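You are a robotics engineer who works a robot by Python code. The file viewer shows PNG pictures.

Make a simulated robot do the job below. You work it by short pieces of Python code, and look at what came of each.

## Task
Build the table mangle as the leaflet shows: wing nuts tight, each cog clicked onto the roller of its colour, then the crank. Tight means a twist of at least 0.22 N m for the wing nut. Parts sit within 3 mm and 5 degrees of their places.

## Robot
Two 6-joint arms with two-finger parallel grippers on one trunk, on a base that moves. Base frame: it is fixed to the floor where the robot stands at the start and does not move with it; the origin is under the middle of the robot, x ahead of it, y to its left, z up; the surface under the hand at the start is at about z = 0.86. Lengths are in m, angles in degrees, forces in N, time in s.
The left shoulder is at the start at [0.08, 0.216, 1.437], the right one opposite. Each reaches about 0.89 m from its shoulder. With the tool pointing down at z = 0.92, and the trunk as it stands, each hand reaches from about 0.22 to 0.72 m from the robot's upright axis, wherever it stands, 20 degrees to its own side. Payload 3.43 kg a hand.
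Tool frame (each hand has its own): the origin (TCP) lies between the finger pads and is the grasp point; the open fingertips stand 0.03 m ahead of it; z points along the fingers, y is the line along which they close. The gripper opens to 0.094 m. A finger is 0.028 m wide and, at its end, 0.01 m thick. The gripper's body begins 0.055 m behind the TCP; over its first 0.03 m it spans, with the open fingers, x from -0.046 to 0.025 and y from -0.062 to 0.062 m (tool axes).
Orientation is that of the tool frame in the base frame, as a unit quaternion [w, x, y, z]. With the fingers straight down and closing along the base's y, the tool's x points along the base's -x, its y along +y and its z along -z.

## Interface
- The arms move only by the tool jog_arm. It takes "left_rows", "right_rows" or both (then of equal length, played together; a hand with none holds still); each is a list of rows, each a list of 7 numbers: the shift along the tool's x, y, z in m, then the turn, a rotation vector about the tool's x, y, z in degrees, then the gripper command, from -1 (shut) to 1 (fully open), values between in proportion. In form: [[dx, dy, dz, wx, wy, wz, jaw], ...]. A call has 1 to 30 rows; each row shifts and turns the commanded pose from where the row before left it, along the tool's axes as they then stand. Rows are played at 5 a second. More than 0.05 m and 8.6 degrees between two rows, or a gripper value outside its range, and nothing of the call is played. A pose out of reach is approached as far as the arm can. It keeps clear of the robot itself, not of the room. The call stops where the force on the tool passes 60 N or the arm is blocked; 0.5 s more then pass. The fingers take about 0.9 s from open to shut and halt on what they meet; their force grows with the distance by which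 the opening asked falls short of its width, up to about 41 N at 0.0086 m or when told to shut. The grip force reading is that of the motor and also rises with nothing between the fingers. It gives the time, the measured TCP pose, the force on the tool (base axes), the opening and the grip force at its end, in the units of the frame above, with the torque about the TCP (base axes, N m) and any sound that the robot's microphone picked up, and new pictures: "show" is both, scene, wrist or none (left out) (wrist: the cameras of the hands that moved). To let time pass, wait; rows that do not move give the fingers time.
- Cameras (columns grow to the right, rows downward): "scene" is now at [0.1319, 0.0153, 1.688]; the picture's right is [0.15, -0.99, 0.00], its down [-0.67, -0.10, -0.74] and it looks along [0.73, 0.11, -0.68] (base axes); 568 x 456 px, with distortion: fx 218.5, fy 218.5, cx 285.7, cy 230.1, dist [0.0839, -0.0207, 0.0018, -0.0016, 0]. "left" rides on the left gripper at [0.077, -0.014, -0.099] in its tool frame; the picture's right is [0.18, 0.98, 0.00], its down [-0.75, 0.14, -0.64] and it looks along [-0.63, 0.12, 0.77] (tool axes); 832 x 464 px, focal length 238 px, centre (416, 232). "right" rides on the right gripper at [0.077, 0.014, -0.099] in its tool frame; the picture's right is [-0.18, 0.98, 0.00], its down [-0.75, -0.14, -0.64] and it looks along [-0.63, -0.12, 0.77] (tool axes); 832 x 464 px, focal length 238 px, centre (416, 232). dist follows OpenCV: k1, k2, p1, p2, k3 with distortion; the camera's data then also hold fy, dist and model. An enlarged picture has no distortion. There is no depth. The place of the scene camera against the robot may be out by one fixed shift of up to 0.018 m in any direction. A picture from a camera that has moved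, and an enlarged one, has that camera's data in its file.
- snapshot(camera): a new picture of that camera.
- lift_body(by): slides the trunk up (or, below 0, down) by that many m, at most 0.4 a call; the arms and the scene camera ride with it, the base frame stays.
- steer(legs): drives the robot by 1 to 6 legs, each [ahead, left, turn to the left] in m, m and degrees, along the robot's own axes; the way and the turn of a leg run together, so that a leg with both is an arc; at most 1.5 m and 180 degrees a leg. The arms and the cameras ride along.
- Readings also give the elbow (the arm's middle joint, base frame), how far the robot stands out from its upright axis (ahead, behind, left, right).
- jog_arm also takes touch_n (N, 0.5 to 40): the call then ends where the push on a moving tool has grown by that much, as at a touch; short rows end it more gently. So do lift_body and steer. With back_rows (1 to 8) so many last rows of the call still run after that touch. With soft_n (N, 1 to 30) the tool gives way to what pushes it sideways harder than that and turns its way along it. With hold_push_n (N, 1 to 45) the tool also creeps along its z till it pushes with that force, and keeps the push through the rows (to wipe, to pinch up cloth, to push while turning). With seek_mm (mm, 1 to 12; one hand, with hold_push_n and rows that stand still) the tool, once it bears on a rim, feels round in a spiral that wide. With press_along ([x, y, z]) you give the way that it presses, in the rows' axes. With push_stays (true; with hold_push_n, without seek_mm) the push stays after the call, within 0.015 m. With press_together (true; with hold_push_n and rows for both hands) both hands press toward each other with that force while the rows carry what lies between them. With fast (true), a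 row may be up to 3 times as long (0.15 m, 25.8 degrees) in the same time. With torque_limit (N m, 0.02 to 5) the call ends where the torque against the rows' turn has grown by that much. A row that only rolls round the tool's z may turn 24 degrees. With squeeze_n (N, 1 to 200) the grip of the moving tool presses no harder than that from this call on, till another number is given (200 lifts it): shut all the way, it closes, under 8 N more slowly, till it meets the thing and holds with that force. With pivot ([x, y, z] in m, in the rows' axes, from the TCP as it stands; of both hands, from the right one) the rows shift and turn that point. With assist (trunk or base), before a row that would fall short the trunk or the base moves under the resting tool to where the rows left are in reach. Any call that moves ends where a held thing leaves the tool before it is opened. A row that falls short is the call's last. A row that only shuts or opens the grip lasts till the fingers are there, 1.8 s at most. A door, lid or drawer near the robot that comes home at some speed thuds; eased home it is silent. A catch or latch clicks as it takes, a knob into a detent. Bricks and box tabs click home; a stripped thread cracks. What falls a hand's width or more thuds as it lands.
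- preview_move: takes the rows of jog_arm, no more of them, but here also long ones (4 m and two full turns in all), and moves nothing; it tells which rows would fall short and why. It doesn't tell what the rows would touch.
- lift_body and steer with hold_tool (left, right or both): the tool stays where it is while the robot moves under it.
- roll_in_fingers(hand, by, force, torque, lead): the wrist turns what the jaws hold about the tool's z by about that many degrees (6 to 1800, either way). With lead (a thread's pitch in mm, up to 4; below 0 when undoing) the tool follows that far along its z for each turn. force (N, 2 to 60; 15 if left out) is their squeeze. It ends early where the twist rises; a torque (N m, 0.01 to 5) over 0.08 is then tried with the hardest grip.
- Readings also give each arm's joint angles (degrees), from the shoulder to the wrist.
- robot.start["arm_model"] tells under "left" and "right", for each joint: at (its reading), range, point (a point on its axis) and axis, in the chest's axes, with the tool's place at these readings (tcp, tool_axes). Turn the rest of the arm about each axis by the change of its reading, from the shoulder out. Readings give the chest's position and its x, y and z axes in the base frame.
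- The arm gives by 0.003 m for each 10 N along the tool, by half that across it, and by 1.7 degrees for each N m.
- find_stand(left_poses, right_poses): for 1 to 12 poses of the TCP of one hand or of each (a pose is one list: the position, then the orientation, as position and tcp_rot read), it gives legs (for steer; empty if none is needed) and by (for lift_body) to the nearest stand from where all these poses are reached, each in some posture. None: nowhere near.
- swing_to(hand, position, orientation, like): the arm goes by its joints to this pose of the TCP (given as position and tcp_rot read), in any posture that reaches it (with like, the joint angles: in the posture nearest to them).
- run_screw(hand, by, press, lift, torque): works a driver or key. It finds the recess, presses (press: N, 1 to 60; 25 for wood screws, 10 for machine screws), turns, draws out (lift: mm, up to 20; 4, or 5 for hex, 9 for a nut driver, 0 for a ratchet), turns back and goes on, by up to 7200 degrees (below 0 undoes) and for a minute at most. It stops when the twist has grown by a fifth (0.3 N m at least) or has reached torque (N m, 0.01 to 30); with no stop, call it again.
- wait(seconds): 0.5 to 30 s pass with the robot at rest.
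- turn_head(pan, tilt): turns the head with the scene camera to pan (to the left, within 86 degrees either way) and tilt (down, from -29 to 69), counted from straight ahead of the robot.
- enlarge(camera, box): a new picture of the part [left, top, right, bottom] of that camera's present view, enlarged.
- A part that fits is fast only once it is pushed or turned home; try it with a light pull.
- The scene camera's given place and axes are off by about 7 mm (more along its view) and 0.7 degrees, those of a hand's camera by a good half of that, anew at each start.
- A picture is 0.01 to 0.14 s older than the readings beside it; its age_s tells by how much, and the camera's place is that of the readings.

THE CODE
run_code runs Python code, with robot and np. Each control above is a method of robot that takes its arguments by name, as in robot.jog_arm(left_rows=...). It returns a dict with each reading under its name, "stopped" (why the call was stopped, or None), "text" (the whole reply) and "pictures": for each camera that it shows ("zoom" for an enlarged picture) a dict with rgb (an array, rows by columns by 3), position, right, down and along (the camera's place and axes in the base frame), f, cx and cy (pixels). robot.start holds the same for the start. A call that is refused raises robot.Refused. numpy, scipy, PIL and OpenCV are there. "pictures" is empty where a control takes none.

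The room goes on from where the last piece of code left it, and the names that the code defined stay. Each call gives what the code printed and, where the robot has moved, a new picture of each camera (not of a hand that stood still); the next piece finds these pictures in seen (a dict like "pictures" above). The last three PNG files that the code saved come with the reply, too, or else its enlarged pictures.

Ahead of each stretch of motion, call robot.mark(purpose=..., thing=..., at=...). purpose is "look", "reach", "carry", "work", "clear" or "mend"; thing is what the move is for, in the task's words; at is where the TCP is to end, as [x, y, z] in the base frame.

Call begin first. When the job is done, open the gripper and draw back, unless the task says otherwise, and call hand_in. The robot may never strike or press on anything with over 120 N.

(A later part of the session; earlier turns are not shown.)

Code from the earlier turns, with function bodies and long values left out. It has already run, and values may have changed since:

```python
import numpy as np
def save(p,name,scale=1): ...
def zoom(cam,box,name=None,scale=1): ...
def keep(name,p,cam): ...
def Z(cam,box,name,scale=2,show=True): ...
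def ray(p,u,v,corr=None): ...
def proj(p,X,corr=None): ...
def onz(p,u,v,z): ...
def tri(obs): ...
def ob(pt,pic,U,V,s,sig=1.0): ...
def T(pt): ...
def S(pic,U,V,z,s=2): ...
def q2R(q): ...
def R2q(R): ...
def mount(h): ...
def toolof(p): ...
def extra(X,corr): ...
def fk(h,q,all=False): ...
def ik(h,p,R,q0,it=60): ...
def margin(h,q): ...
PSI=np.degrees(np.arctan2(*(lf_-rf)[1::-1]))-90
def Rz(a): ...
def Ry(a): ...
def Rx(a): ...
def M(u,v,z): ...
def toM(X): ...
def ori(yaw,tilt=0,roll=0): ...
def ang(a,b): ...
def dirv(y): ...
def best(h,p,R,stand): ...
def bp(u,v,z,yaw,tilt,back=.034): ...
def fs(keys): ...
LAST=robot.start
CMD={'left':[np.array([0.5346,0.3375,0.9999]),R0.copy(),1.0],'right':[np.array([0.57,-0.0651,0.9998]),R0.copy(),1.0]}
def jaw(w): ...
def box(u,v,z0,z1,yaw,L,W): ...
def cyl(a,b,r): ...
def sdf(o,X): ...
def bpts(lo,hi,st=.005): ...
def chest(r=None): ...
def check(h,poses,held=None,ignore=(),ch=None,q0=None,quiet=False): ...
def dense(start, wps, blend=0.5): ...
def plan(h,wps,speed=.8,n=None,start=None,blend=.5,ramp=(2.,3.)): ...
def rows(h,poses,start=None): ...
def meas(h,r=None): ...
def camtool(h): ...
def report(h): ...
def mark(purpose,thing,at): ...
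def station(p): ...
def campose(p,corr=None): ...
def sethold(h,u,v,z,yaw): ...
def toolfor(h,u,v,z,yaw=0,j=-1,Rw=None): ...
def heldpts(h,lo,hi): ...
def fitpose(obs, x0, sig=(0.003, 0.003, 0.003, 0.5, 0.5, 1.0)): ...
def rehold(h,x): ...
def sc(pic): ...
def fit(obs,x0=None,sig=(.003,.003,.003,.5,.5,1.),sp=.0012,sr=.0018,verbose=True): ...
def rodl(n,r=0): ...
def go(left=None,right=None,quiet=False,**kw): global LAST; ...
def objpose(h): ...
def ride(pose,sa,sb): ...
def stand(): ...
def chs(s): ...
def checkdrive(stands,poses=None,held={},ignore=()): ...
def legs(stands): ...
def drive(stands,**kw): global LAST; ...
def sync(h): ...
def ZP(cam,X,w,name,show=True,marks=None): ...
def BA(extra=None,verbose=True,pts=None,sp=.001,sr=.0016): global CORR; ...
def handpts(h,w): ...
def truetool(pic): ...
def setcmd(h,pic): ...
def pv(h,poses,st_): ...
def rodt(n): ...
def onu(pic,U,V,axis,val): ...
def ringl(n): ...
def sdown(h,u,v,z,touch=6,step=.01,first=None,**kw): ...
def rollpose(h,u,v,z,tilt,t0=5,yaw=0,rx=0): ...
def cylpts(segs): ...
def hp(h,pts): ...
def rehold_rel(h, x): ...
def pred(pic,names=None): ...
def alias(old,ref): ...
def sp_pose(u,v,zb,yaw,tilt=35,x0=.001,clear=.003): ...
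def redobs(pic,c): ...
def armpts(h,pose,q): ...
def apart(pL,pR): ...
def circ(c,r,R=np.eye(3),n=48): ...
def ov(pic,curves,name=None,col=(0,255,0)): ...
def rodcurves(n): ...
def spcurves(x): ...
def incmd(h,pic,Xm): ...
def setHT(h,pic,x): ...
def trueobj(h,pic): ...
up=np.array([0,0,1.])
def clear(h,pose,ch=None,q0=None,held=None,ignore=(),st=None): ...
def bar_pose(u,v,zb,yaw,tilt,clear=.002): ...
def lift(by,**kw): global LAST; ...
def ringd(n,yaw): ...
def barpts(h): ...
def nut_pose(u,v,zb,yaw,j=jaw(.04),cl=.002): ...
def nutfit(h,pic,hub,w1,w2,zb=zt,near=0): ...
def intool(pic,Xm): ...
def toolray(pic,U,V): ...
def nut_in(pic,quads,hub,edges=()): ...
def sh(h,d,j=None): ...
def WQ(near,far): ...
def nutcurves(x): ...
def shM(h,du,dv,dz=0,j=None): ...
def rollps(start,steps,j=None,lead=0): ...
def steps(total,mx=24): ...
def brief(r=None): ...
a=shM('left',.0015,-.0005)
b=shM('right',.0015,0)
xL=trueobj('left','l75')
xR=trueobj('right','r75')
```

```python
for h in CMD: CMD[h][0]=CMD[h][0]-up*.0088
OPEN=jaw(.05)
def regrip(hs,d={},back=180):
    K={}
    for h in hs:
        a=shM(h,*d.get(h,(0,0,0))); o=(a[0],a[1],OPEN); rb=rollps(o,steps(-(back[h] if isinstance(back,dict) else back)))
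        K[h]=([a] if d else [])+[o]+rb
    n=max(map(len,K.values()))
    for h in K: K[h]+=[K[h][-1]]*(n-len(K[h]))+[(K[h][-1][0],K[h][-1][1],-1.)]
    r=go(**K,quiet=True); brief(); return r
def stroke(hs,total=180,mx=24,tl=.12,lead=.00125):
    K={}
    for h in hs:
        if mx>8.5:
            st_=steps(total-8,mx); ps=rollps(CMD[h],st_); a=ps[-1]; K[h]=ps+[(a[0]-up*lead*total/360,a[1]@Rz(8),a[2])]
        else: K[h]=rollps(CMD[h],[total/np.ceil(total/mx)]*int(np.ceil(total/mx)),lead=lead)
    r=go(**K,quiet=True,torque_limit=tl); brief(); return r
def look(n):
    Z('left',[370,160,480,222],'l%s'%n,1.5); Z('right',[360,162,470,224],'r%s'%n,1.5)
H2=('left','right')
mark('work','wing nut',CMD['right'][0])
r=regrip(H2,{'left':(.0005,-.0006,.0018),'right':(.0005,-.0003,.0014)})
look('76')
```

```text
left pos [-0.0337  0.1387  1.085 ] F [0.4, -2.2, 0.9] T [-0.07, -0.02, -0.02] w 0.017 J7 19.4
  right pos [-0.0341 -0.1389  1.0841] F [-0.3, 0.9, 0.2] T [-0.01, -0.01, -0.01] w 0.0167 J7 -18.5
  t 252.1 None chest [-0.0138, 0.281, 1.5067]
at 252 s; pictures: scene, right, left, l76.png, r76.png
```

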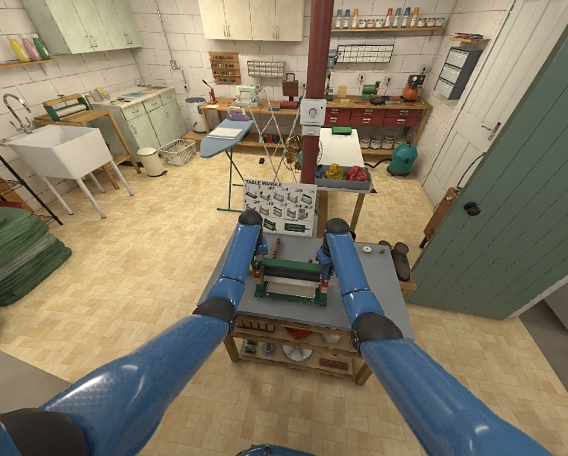

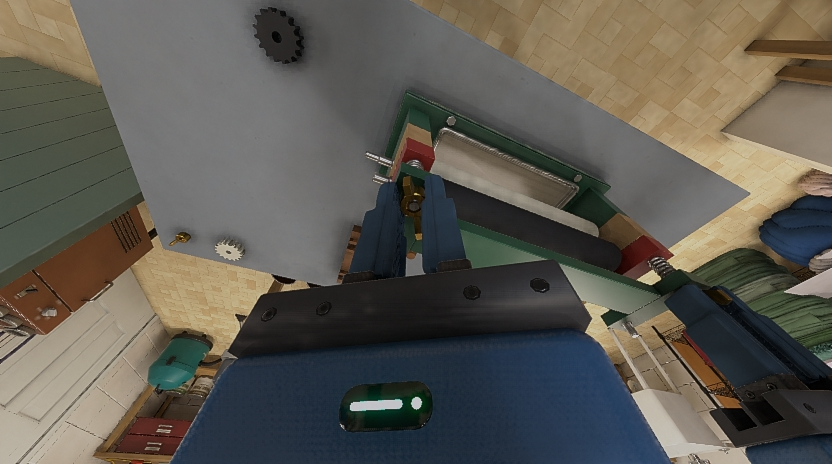

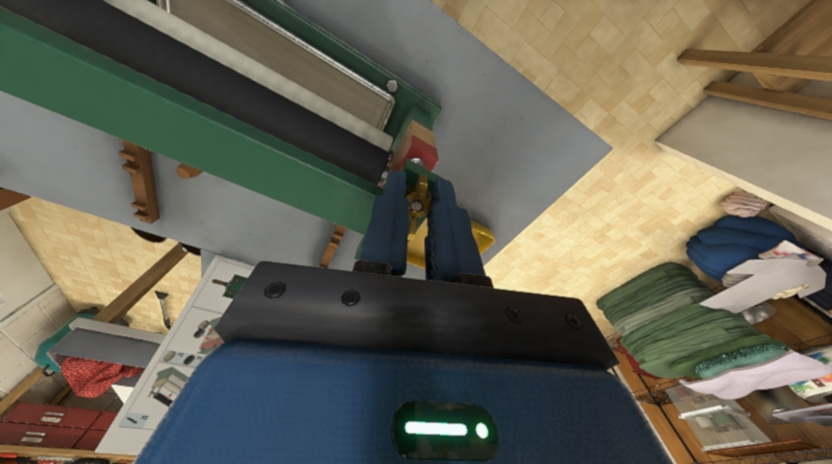

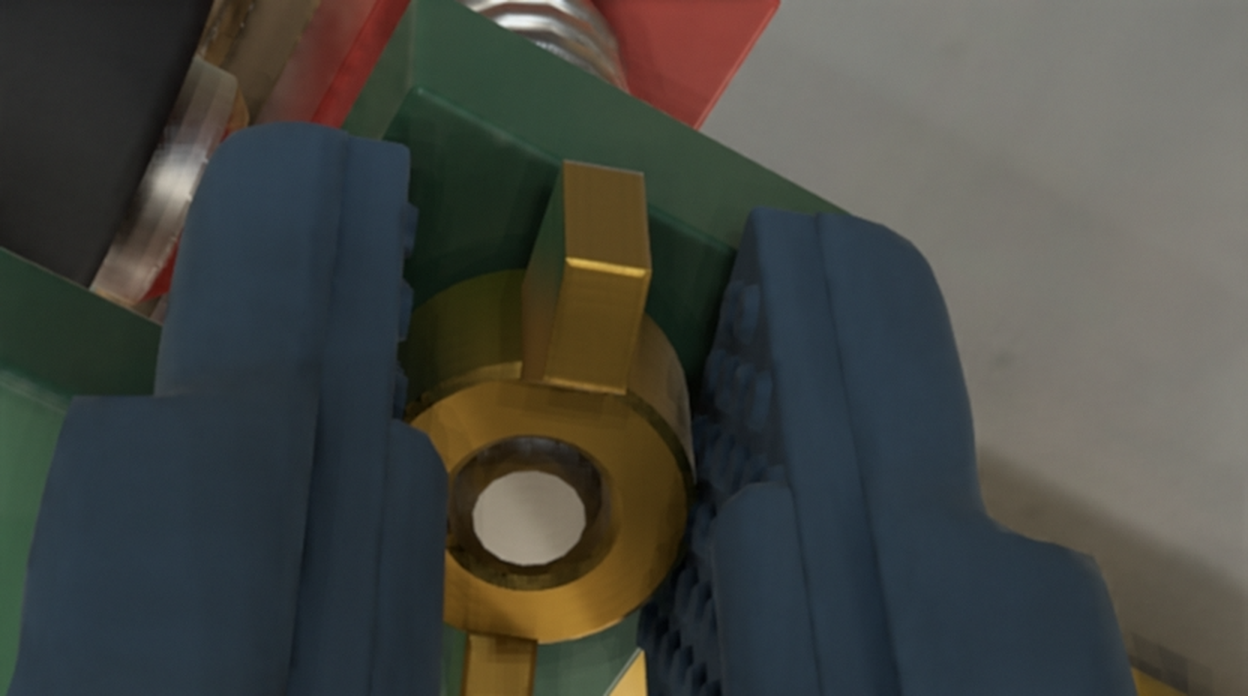

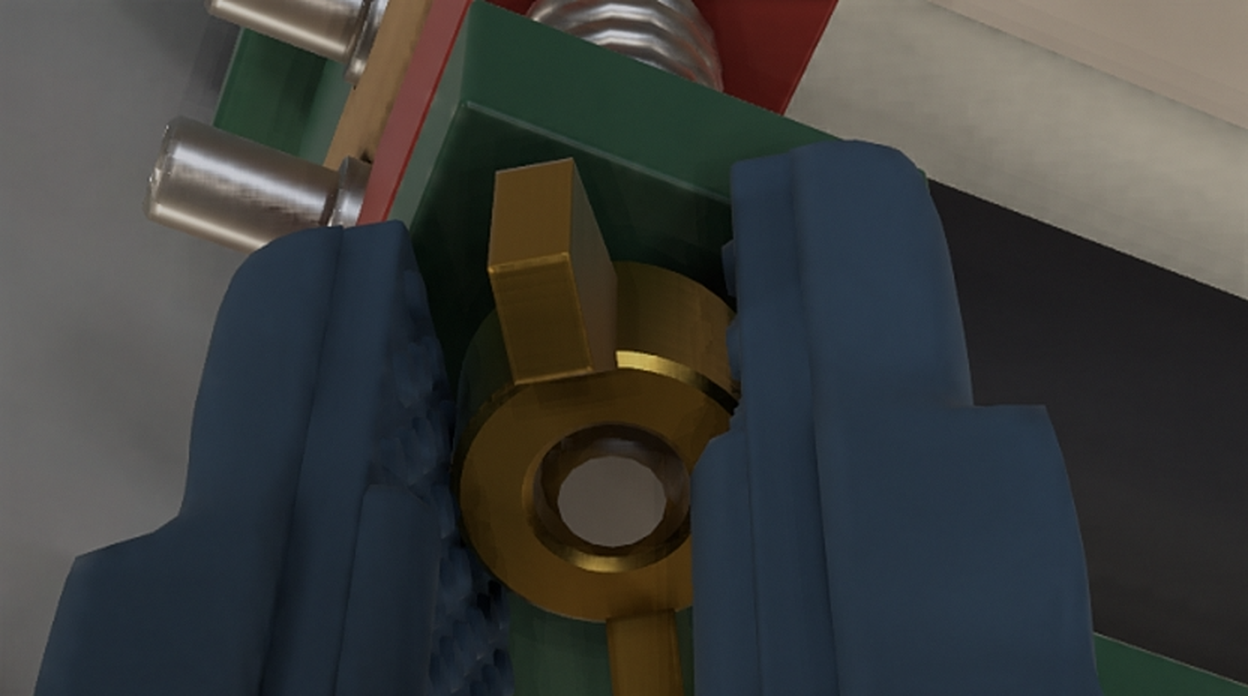

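```python
def axps(h,start,angs,off,lead=.00125):
    p,R,j=start; c=p+R@np.array([off[0],off[1],0]); out=[]
    for a in np.cumsum(angs):
        Ra=R@Rz(a); out.append((c-Ra@np.array([off[0],off[1],0])-up*lead*a/360,Ra,j))
    return out
def stroke(offs,total=180,mx=20,tl=.12):
    K={h:axps(h,CMD[h],steps(total[h] if isinstance(total,dict) else total,mx),o) for h,o in offs.items()}
    r=go(**K,quiet=True,torque_limit=tl,**({'fast':True} if mx>8.5 else {})); brief(); return r
r=stroke({'left':(-.0011,0),'right':(-.0004,0)})
look('77')
```

```text
left pos [-0.0307  0.1397  1.0848] F [-0.7, -0.7, 0.4] T [-0.02, -0.07, 0.02] w 0.017 J7 -160.7
  right pos [-0.0337 -0.1397  1.0846] F [0.7, -0.5, 1.2] T [-0.02, 0.04, 0.05] w 0.0167 J7 161.3
  t 254.5 None chest [-0.0139, 0.2812, 1.5067]
at 254 s; pictures: scene, right, left, l77.png, r77.png
```

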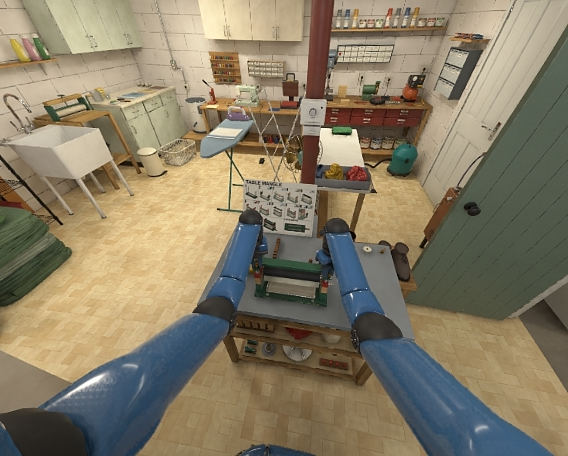

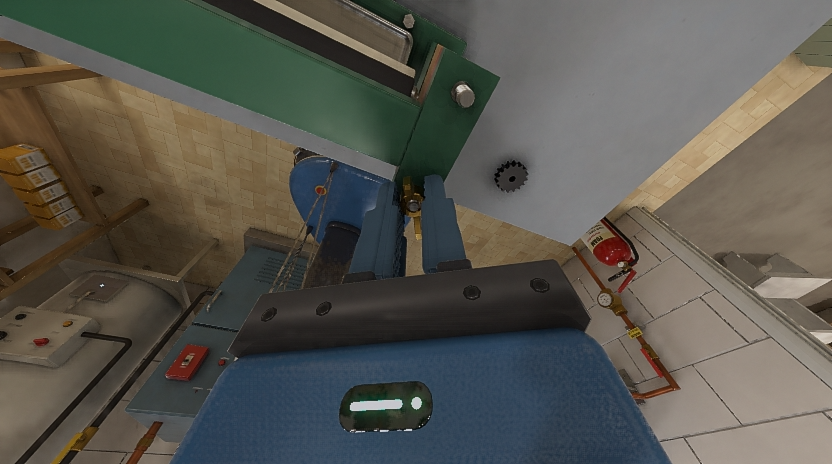

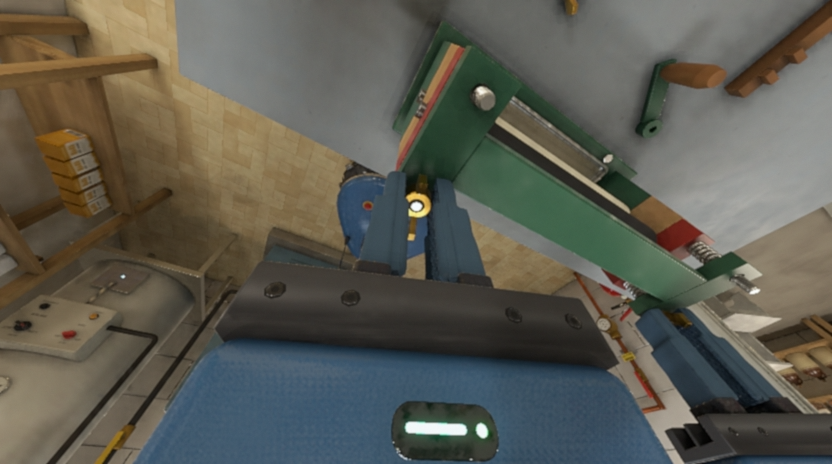

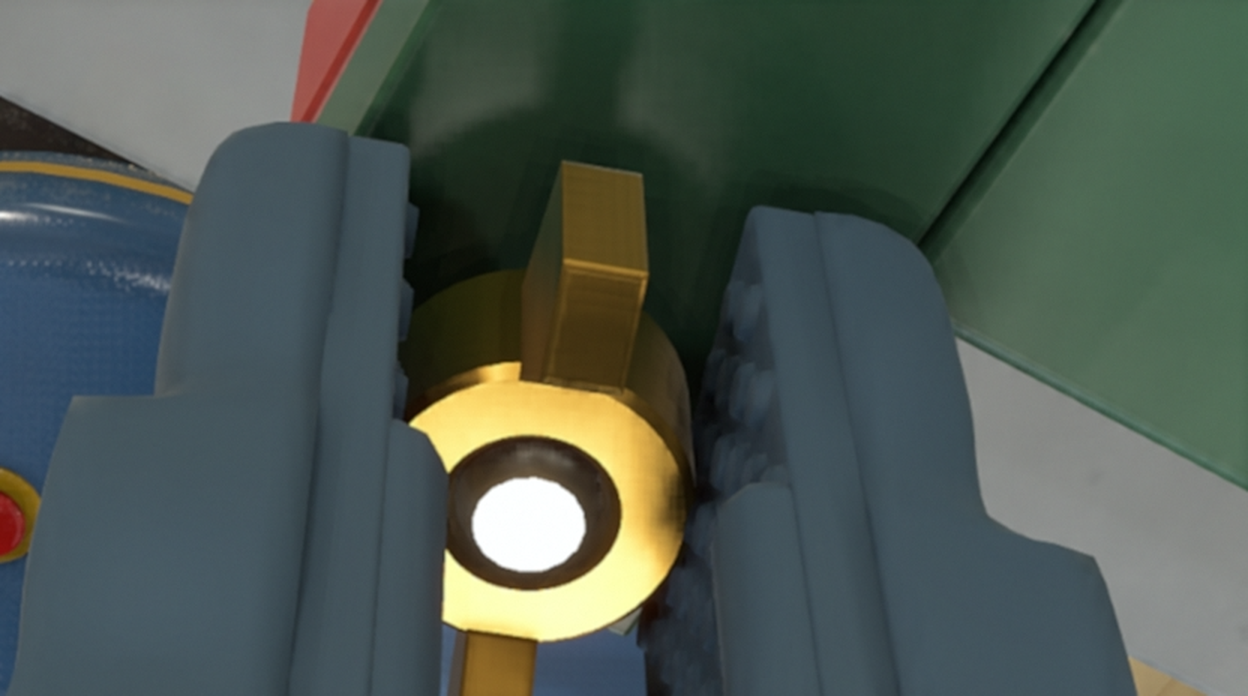

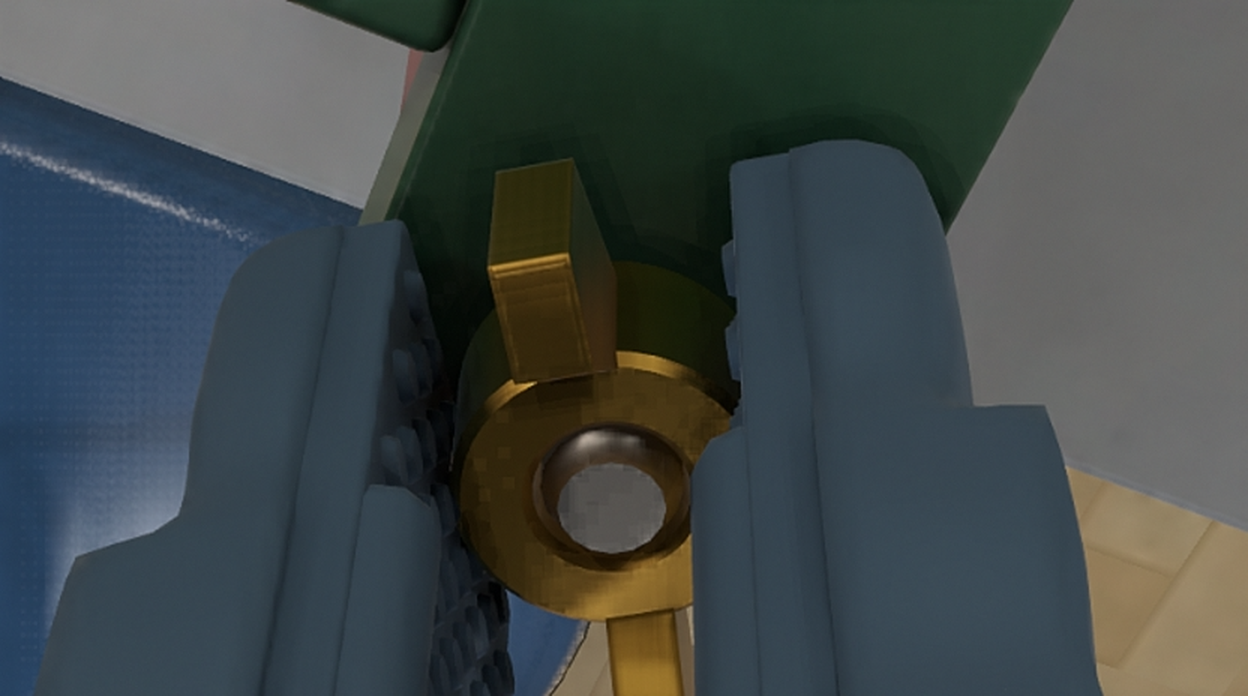

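```python
def dM(h,x_,y_,dz): return (*(Rz(PSI).T@CMD[h][1]@np.array([x_,y_,0]))[:2],dz)
def regrip(hs,d={},back=180):
    K={}
    for h in hs:
        p,R,_=CMD[h]; st_=steps(-(back[h] if isinstance(back,dict) else back)+np.sign(back[h] if isinstance(back,dict) else back)*8)
        a=shM(h,*d.get(h,(0,0,0))); a=(a[0],R@Rz(-np.sign(back[h] if isinstance(back,dict) else back)*8),OPEN)
        K[h]=[(p,R,OPEN),a]+rollps(a,st_)
    n=max(map(len,K.values()))
    for h in K: K[h]+=[K[h][-1]]*(n-len(K[h]))+[(K[h][-1][0],K[h][-1][1],-1.)]
    r=go(**K,quiet=True); brief(); return r
r=regrip(H2,{'left':dM('left',-.0014,0,.0018),'right':dM('right',-.0004,0,.001)})
look('78')
```

```text
left pos [-0.034   0.1388  1.0851] F [-1.7, -0.8, 0.0] T [0.01, -0.01, -0.01] w 0.017 J7 19.3
  right pos [-0.0336 -0.1395  1.0843] F [0.7, 0.6, 0.2] T [0.01, 0.02, 0.02] w 0.0167 J7 -18.9
  t 258.8 None chest [-0.0135, 0.2812, 1.5066]
at 259 s; pictures: scene, right, left, l78.png, r78.png
```

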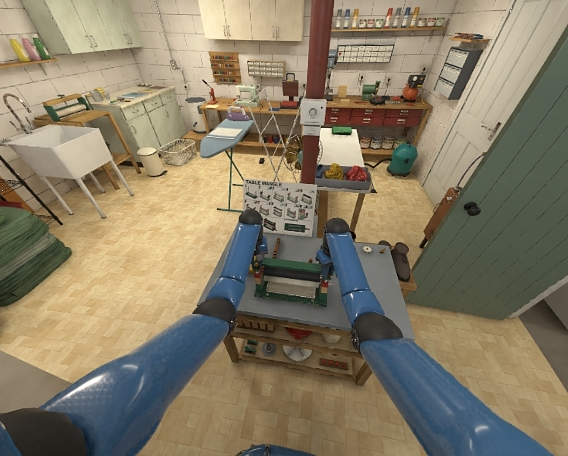

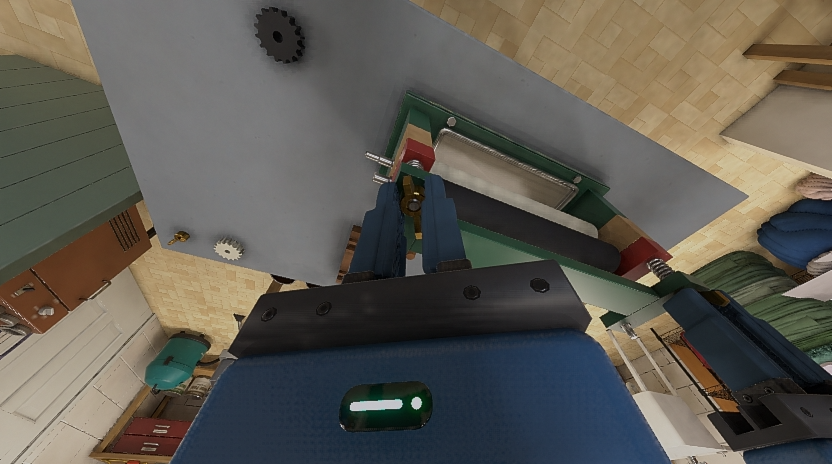

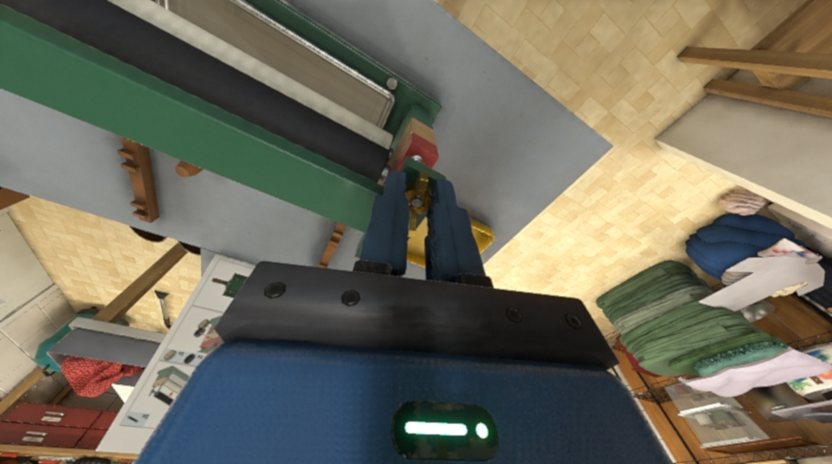

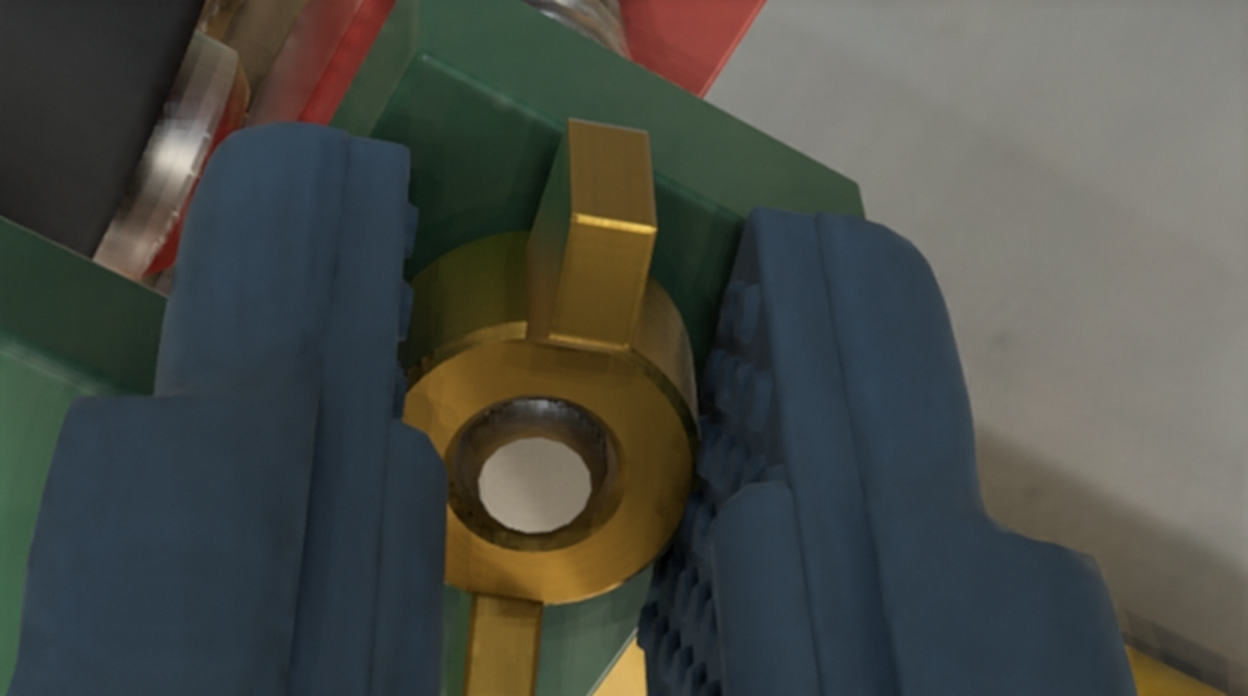

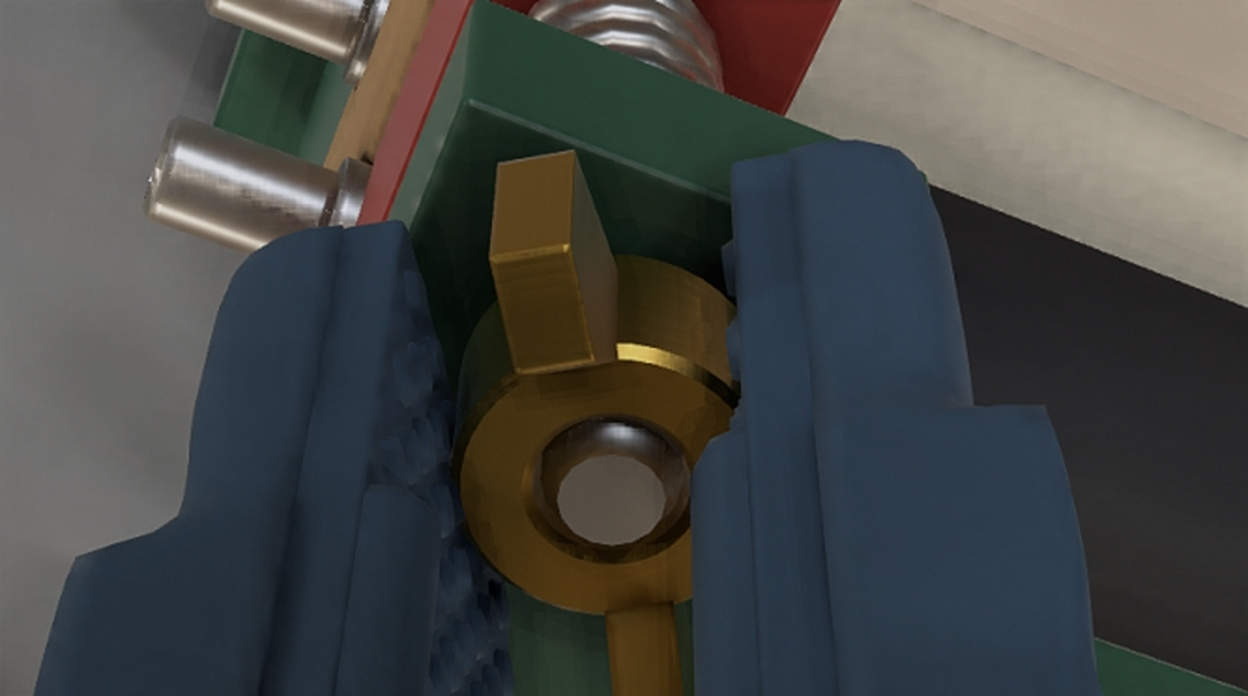

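```python
r=stroke({'left':(.0002,0),'right':(-.0001,0)},mx=16,tl=.1)
look('79')
```

```text
left pos [-0.0341  0.1402  1.0863] F [1.4, 0.2, -0.3] T [0.02, -0.02, -0.03] w 0.017 J7 -160.6
  right pos [-0.034  -0.1394  1.084 ] F [1.5, -0.2, 1.9] T [0.07, 0.01, 0.04] w 0.0167 J7 161.5
  t 261.9 None chest [-0.0144, 0.2816, 1.5058]
at 262 s; pictures: scene, right, left, l79.png, r79.png
```

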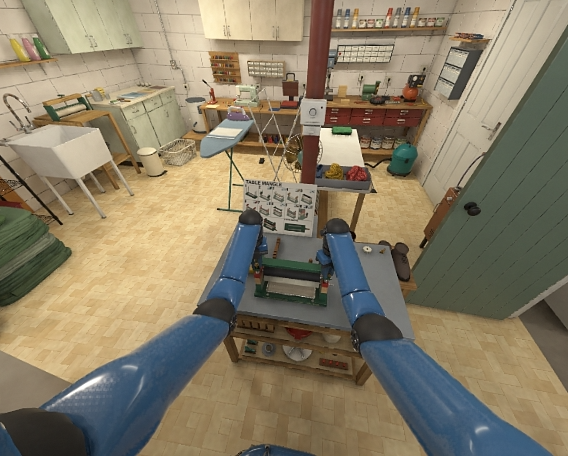

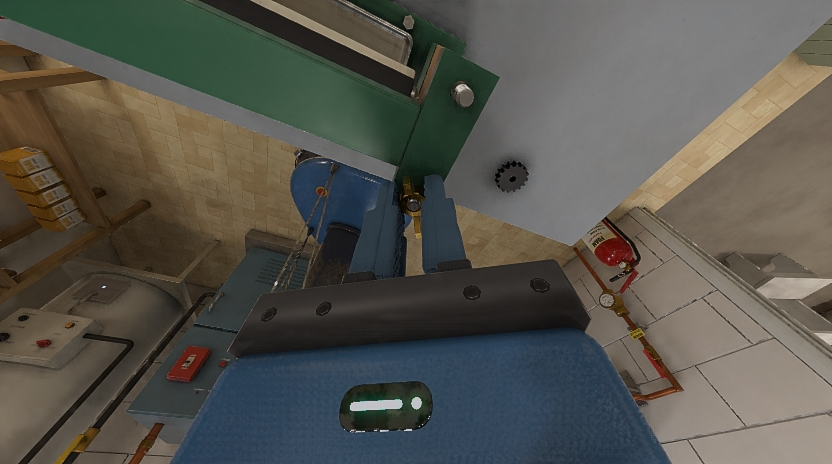

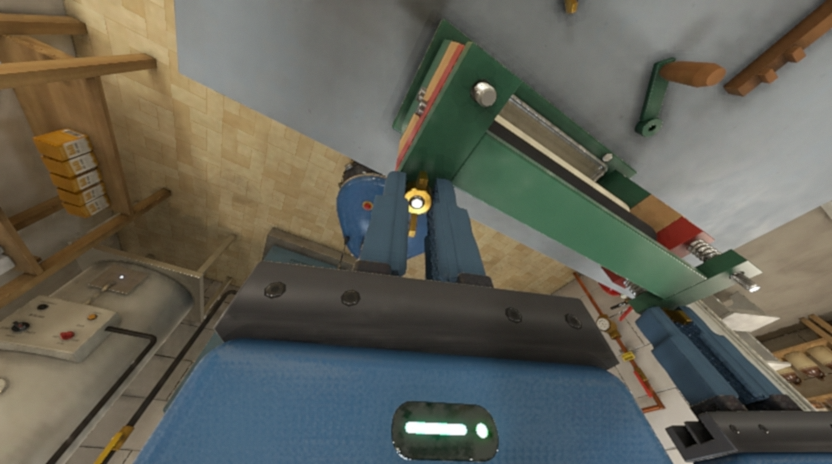

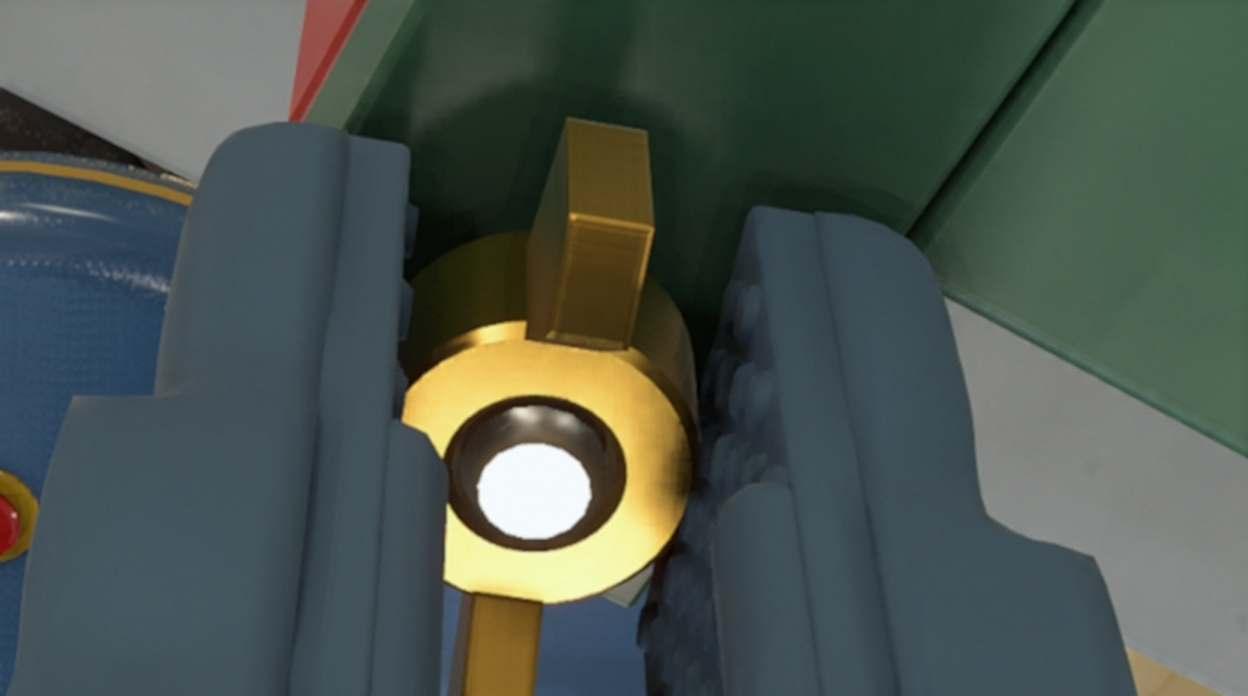

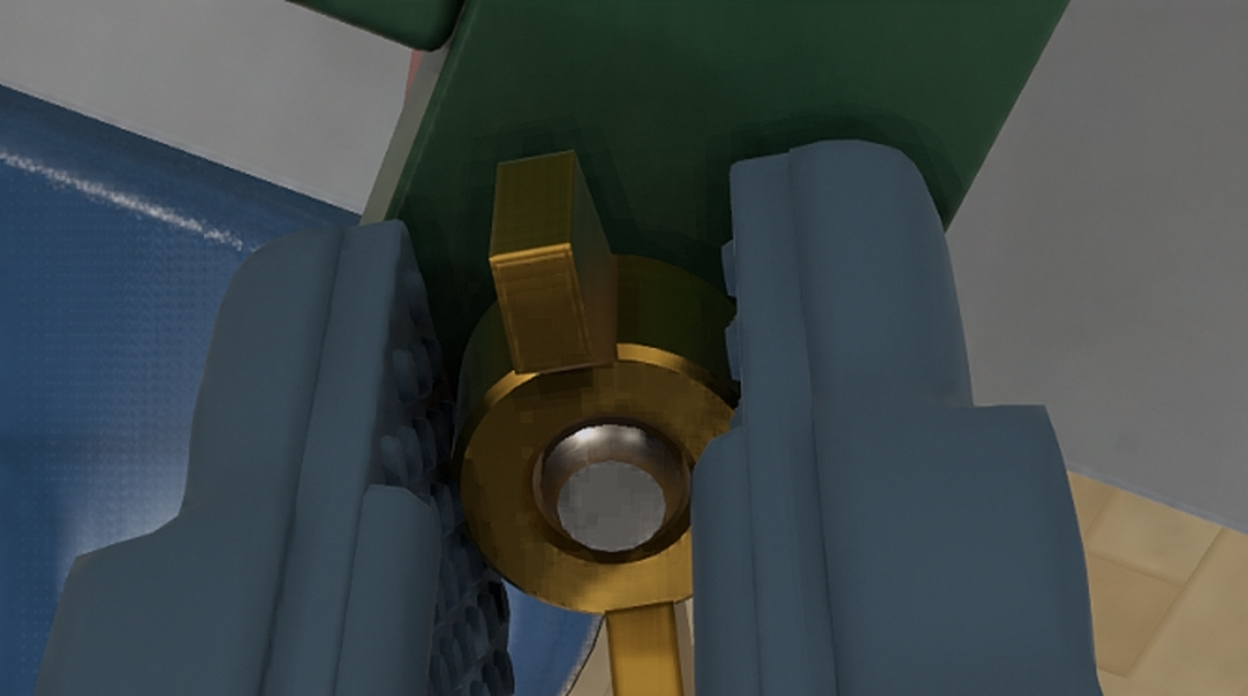

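```python
r=regrip(H2,{'left':(.0002,0,.0003),'right':(.0002,0,.0005)})
r=stroke({'left':(0,0),'right':(0,0)},mx=8.4,tl=.1)
look('80')
```

```text
left pos [-0.0335  0.1406  1.0862] F [1.6, -0.6, -0.1] T [-0.02, -0.01, -0.02] w 0.017 J7 19.7
  right pos [-0.0341 -0.1394  1.0842] F [-1.4, -0.6, -0.2] T [-0.01, 0.01, -0.02] w 0.0167 J7 -18.6
  t 266.0 None chest [-0.0147, 0.2812, 1.5058]
  left pos [-0.0338  0.1408  1.0853] F [3.4, -1.8, -0.5] T [-0.04, -0.03, 0.06] w 0.017 J7 -160.7
  right pos [-0.0339 -0.1394  1.0836] F [-3.5, 1.2, -0.8] T [-0.07, -0.01, 0.03] w 0.0167 J7 161.3
  t 271.0 None chest [-0.0146, 0.2814, 1.5058]
at 271 s; pictures: scene, l80.png, r80.png
```

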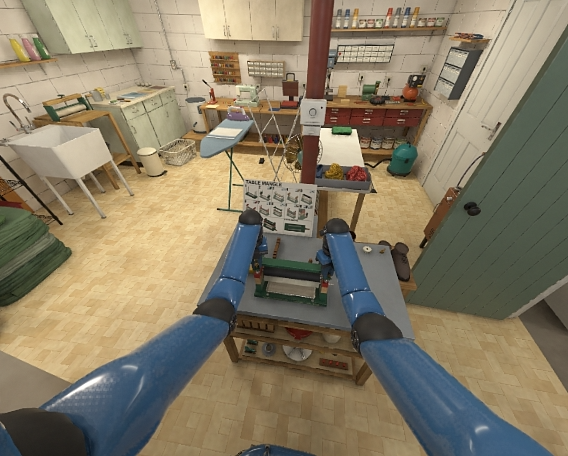

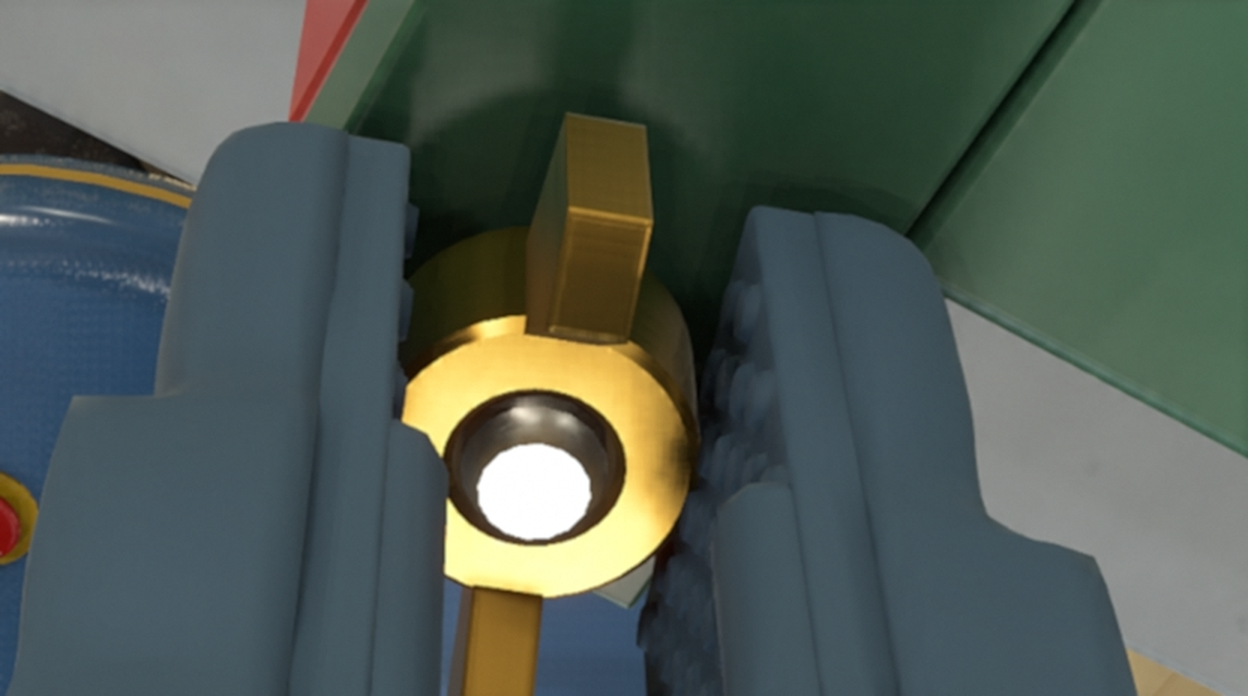

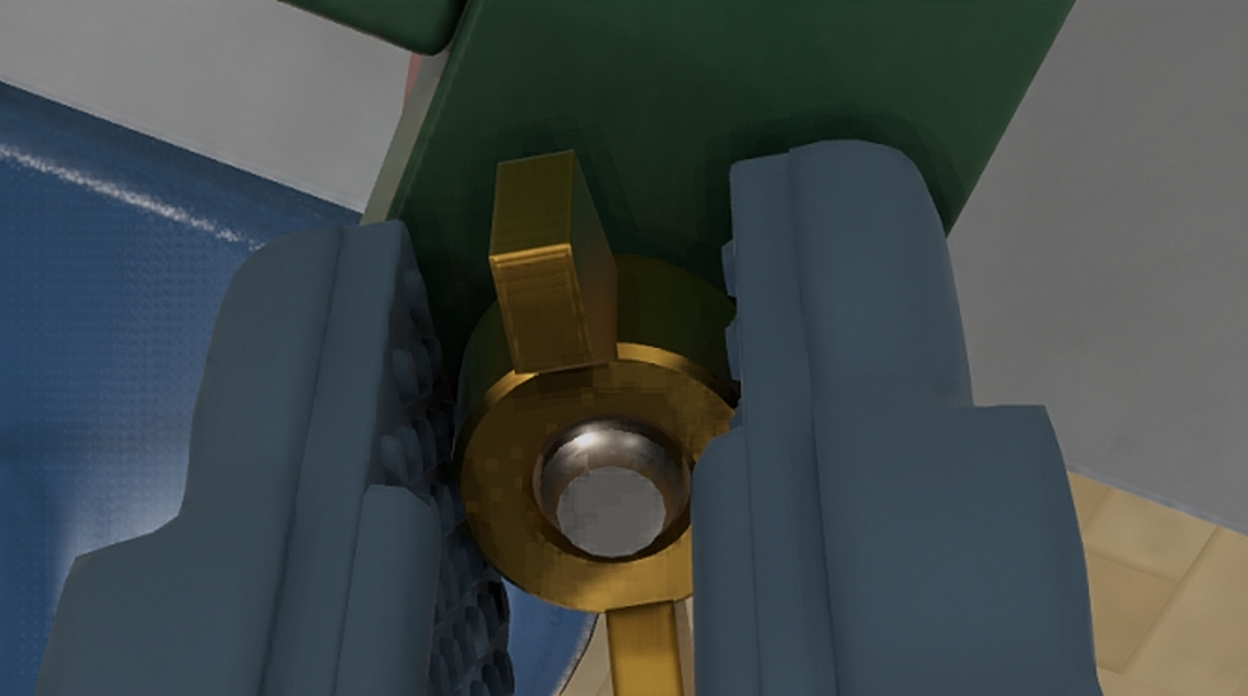

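```python
r=regrip(H2,{'left':(0,0,.0002),'right':(0,0,.0006)})
r=stroke({'left':(.0003,0),'right':(-.0003,0)},mx=7,tl=.12)
print(LAST['text'][:300]); look('81')
```

```text
left pos [-0.0336  0.1407  1.0856] F [0.5, 0.1, 1.1] T [0.04, -0.08, 0.0] w 0.017 J7 19.6
  right pos [-0.0328 -0.1385  1.086 ] F [1.2, -0.1, 1.0] T [0.02, -0.06, 0.01] w 0.0167 J7 -18.7
  t 275.3 None chest [-0.0146, 0.2815, 1.5058]
  left pos [-0.0339  0.1406  1.0851] F [-0.3, -1.9, 0.5] T [0.0, -0.03, -0.02] w 0.017 J7 -160.6
  right pos [-0.034  -0.1407  1.0857] F [-2.4, -1.7, 2.5] T [-0.03, -0.03, -0.03] w 0.0167 J7 161.2
  t 281.6 None chest [-0.0156, 0.282, 1.5056]
time: 281.6
left_position: [0.6596, 0.4249, 1.0851]
left_tcp_rot: [-0.003, 0.994, 0.113, -0.001]
left_contact_force: [-0.3, -1.9, 0.5]
left_torque: [0.0, -0.03, -0.02]
left_grip_width: 0.017
left_finger_force: 40.5
left_joint angles: [-0.3, 39.6, 0.0, 64.3, -0.2, -104.1, -160.6]
left_elbow: [0.3455,
at 282 s; pictures: scene, l81.png, r81.png
```

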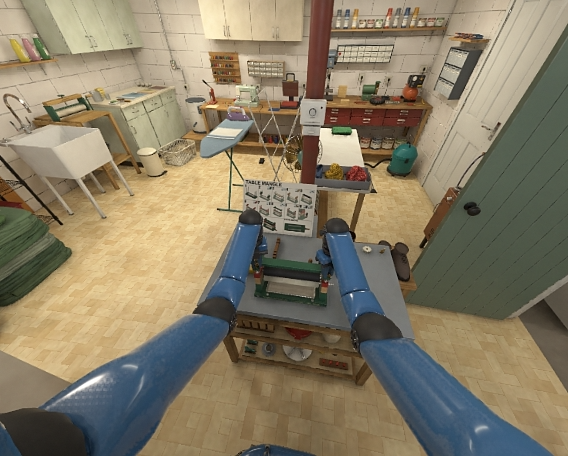

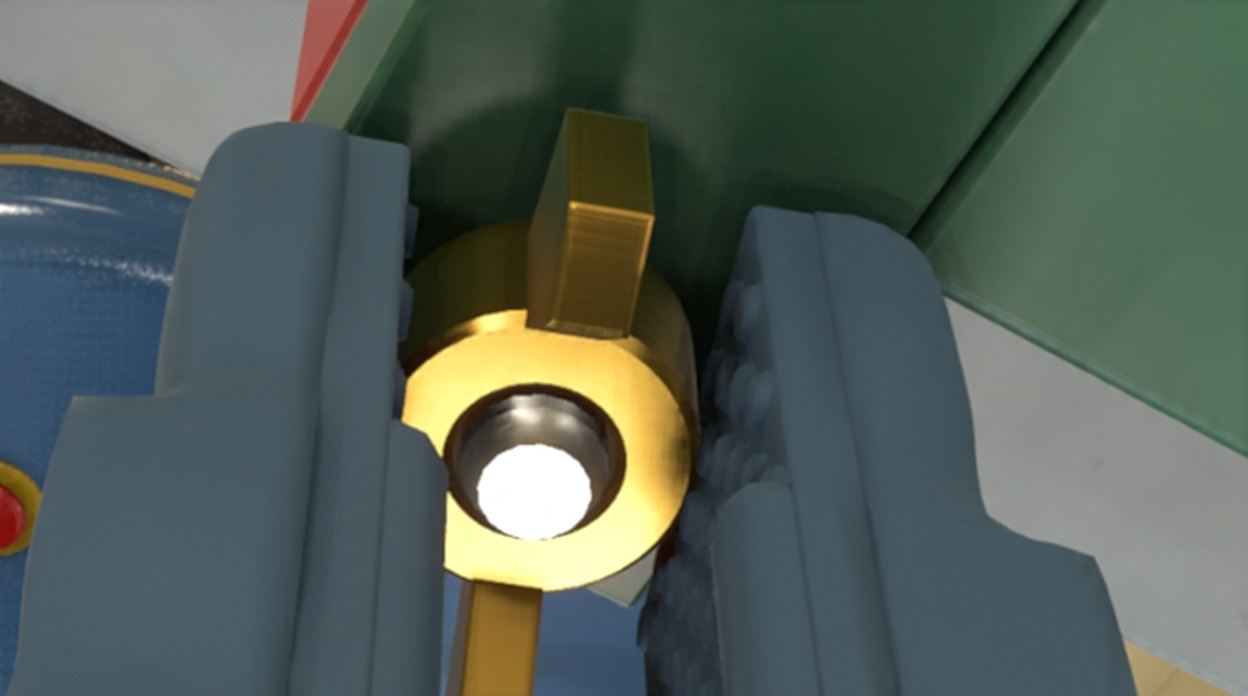

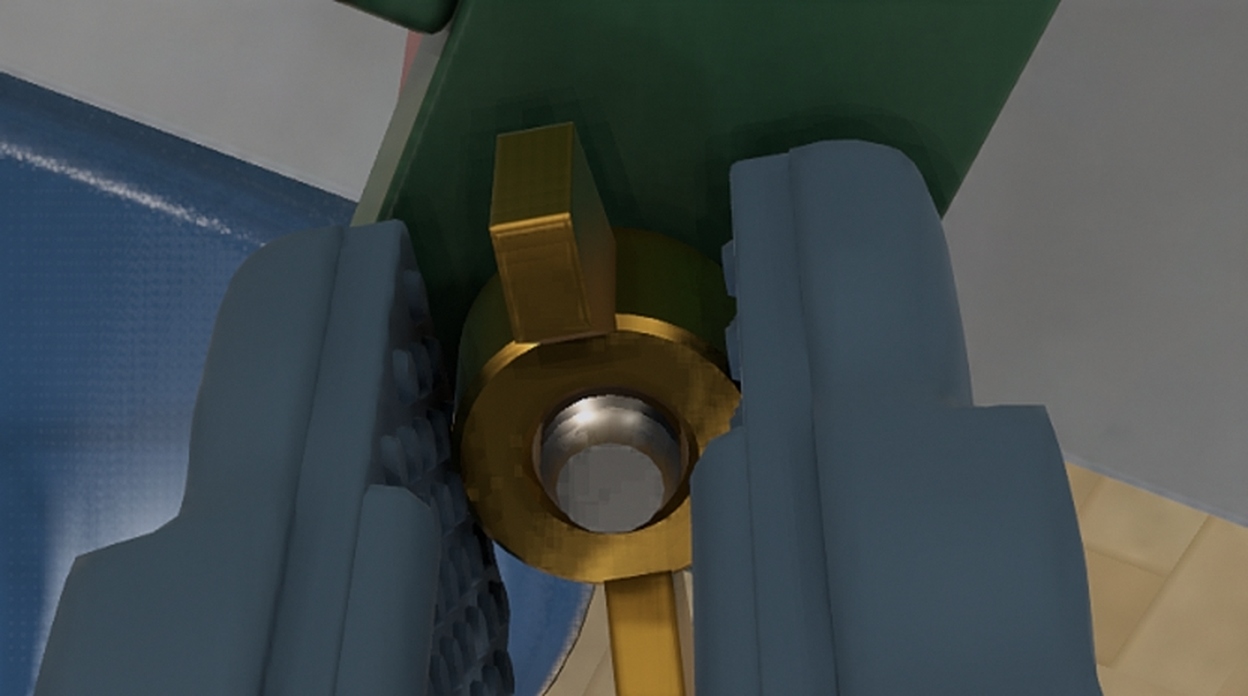

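```python
r=regrip(H2,{'left':(0,-.0002,-.0003),'right':(-.0002,-.0002,-.0008)})
r=stroke({'left':(.0003,0),'right':(0,0)},mx=7,tl=.12)
look('82')
```

```text
left pos [-0.0334  0.1408  1.0857] F [-0.6, -2.8, 0.0] T [-0.02, 0.0, 0.0] w 0.017 J7 19.6
  right pos [-0.0324 -0.1395  1.0849] F [0.8, -0.1, -0.9] T [-0.01, -0.01, -0.02] w 0.0167 J7 -18.9
  t 286.0 None chest [-0.0132, 0.2809, 1.5066]
['stopped in row 13 (left hand): the torque grew by the amount asked; the commanded pose is now the measured one']
  left pos [-0.0338  0.1406  1.0854] F [-1.3, -1.0, 0.4] T [-0.04, -0.01, -0.08] w 0.017 J7 -60.1
  right pos [-0.0324 -0.1392  1.0846] F [1.3, 0.9, -0.4] T [0.0, -0.03, -0.12] w 0.0167 J7 61.2
  t 289.9 stopped in row 13 (left hand): the torque grew by the amount asked; the commanded pose is now the measured one chest [-0.0147, 0.2812, 1.5068]
at 290 s; pictures: scene, right, left, l82.png, r82.png
```

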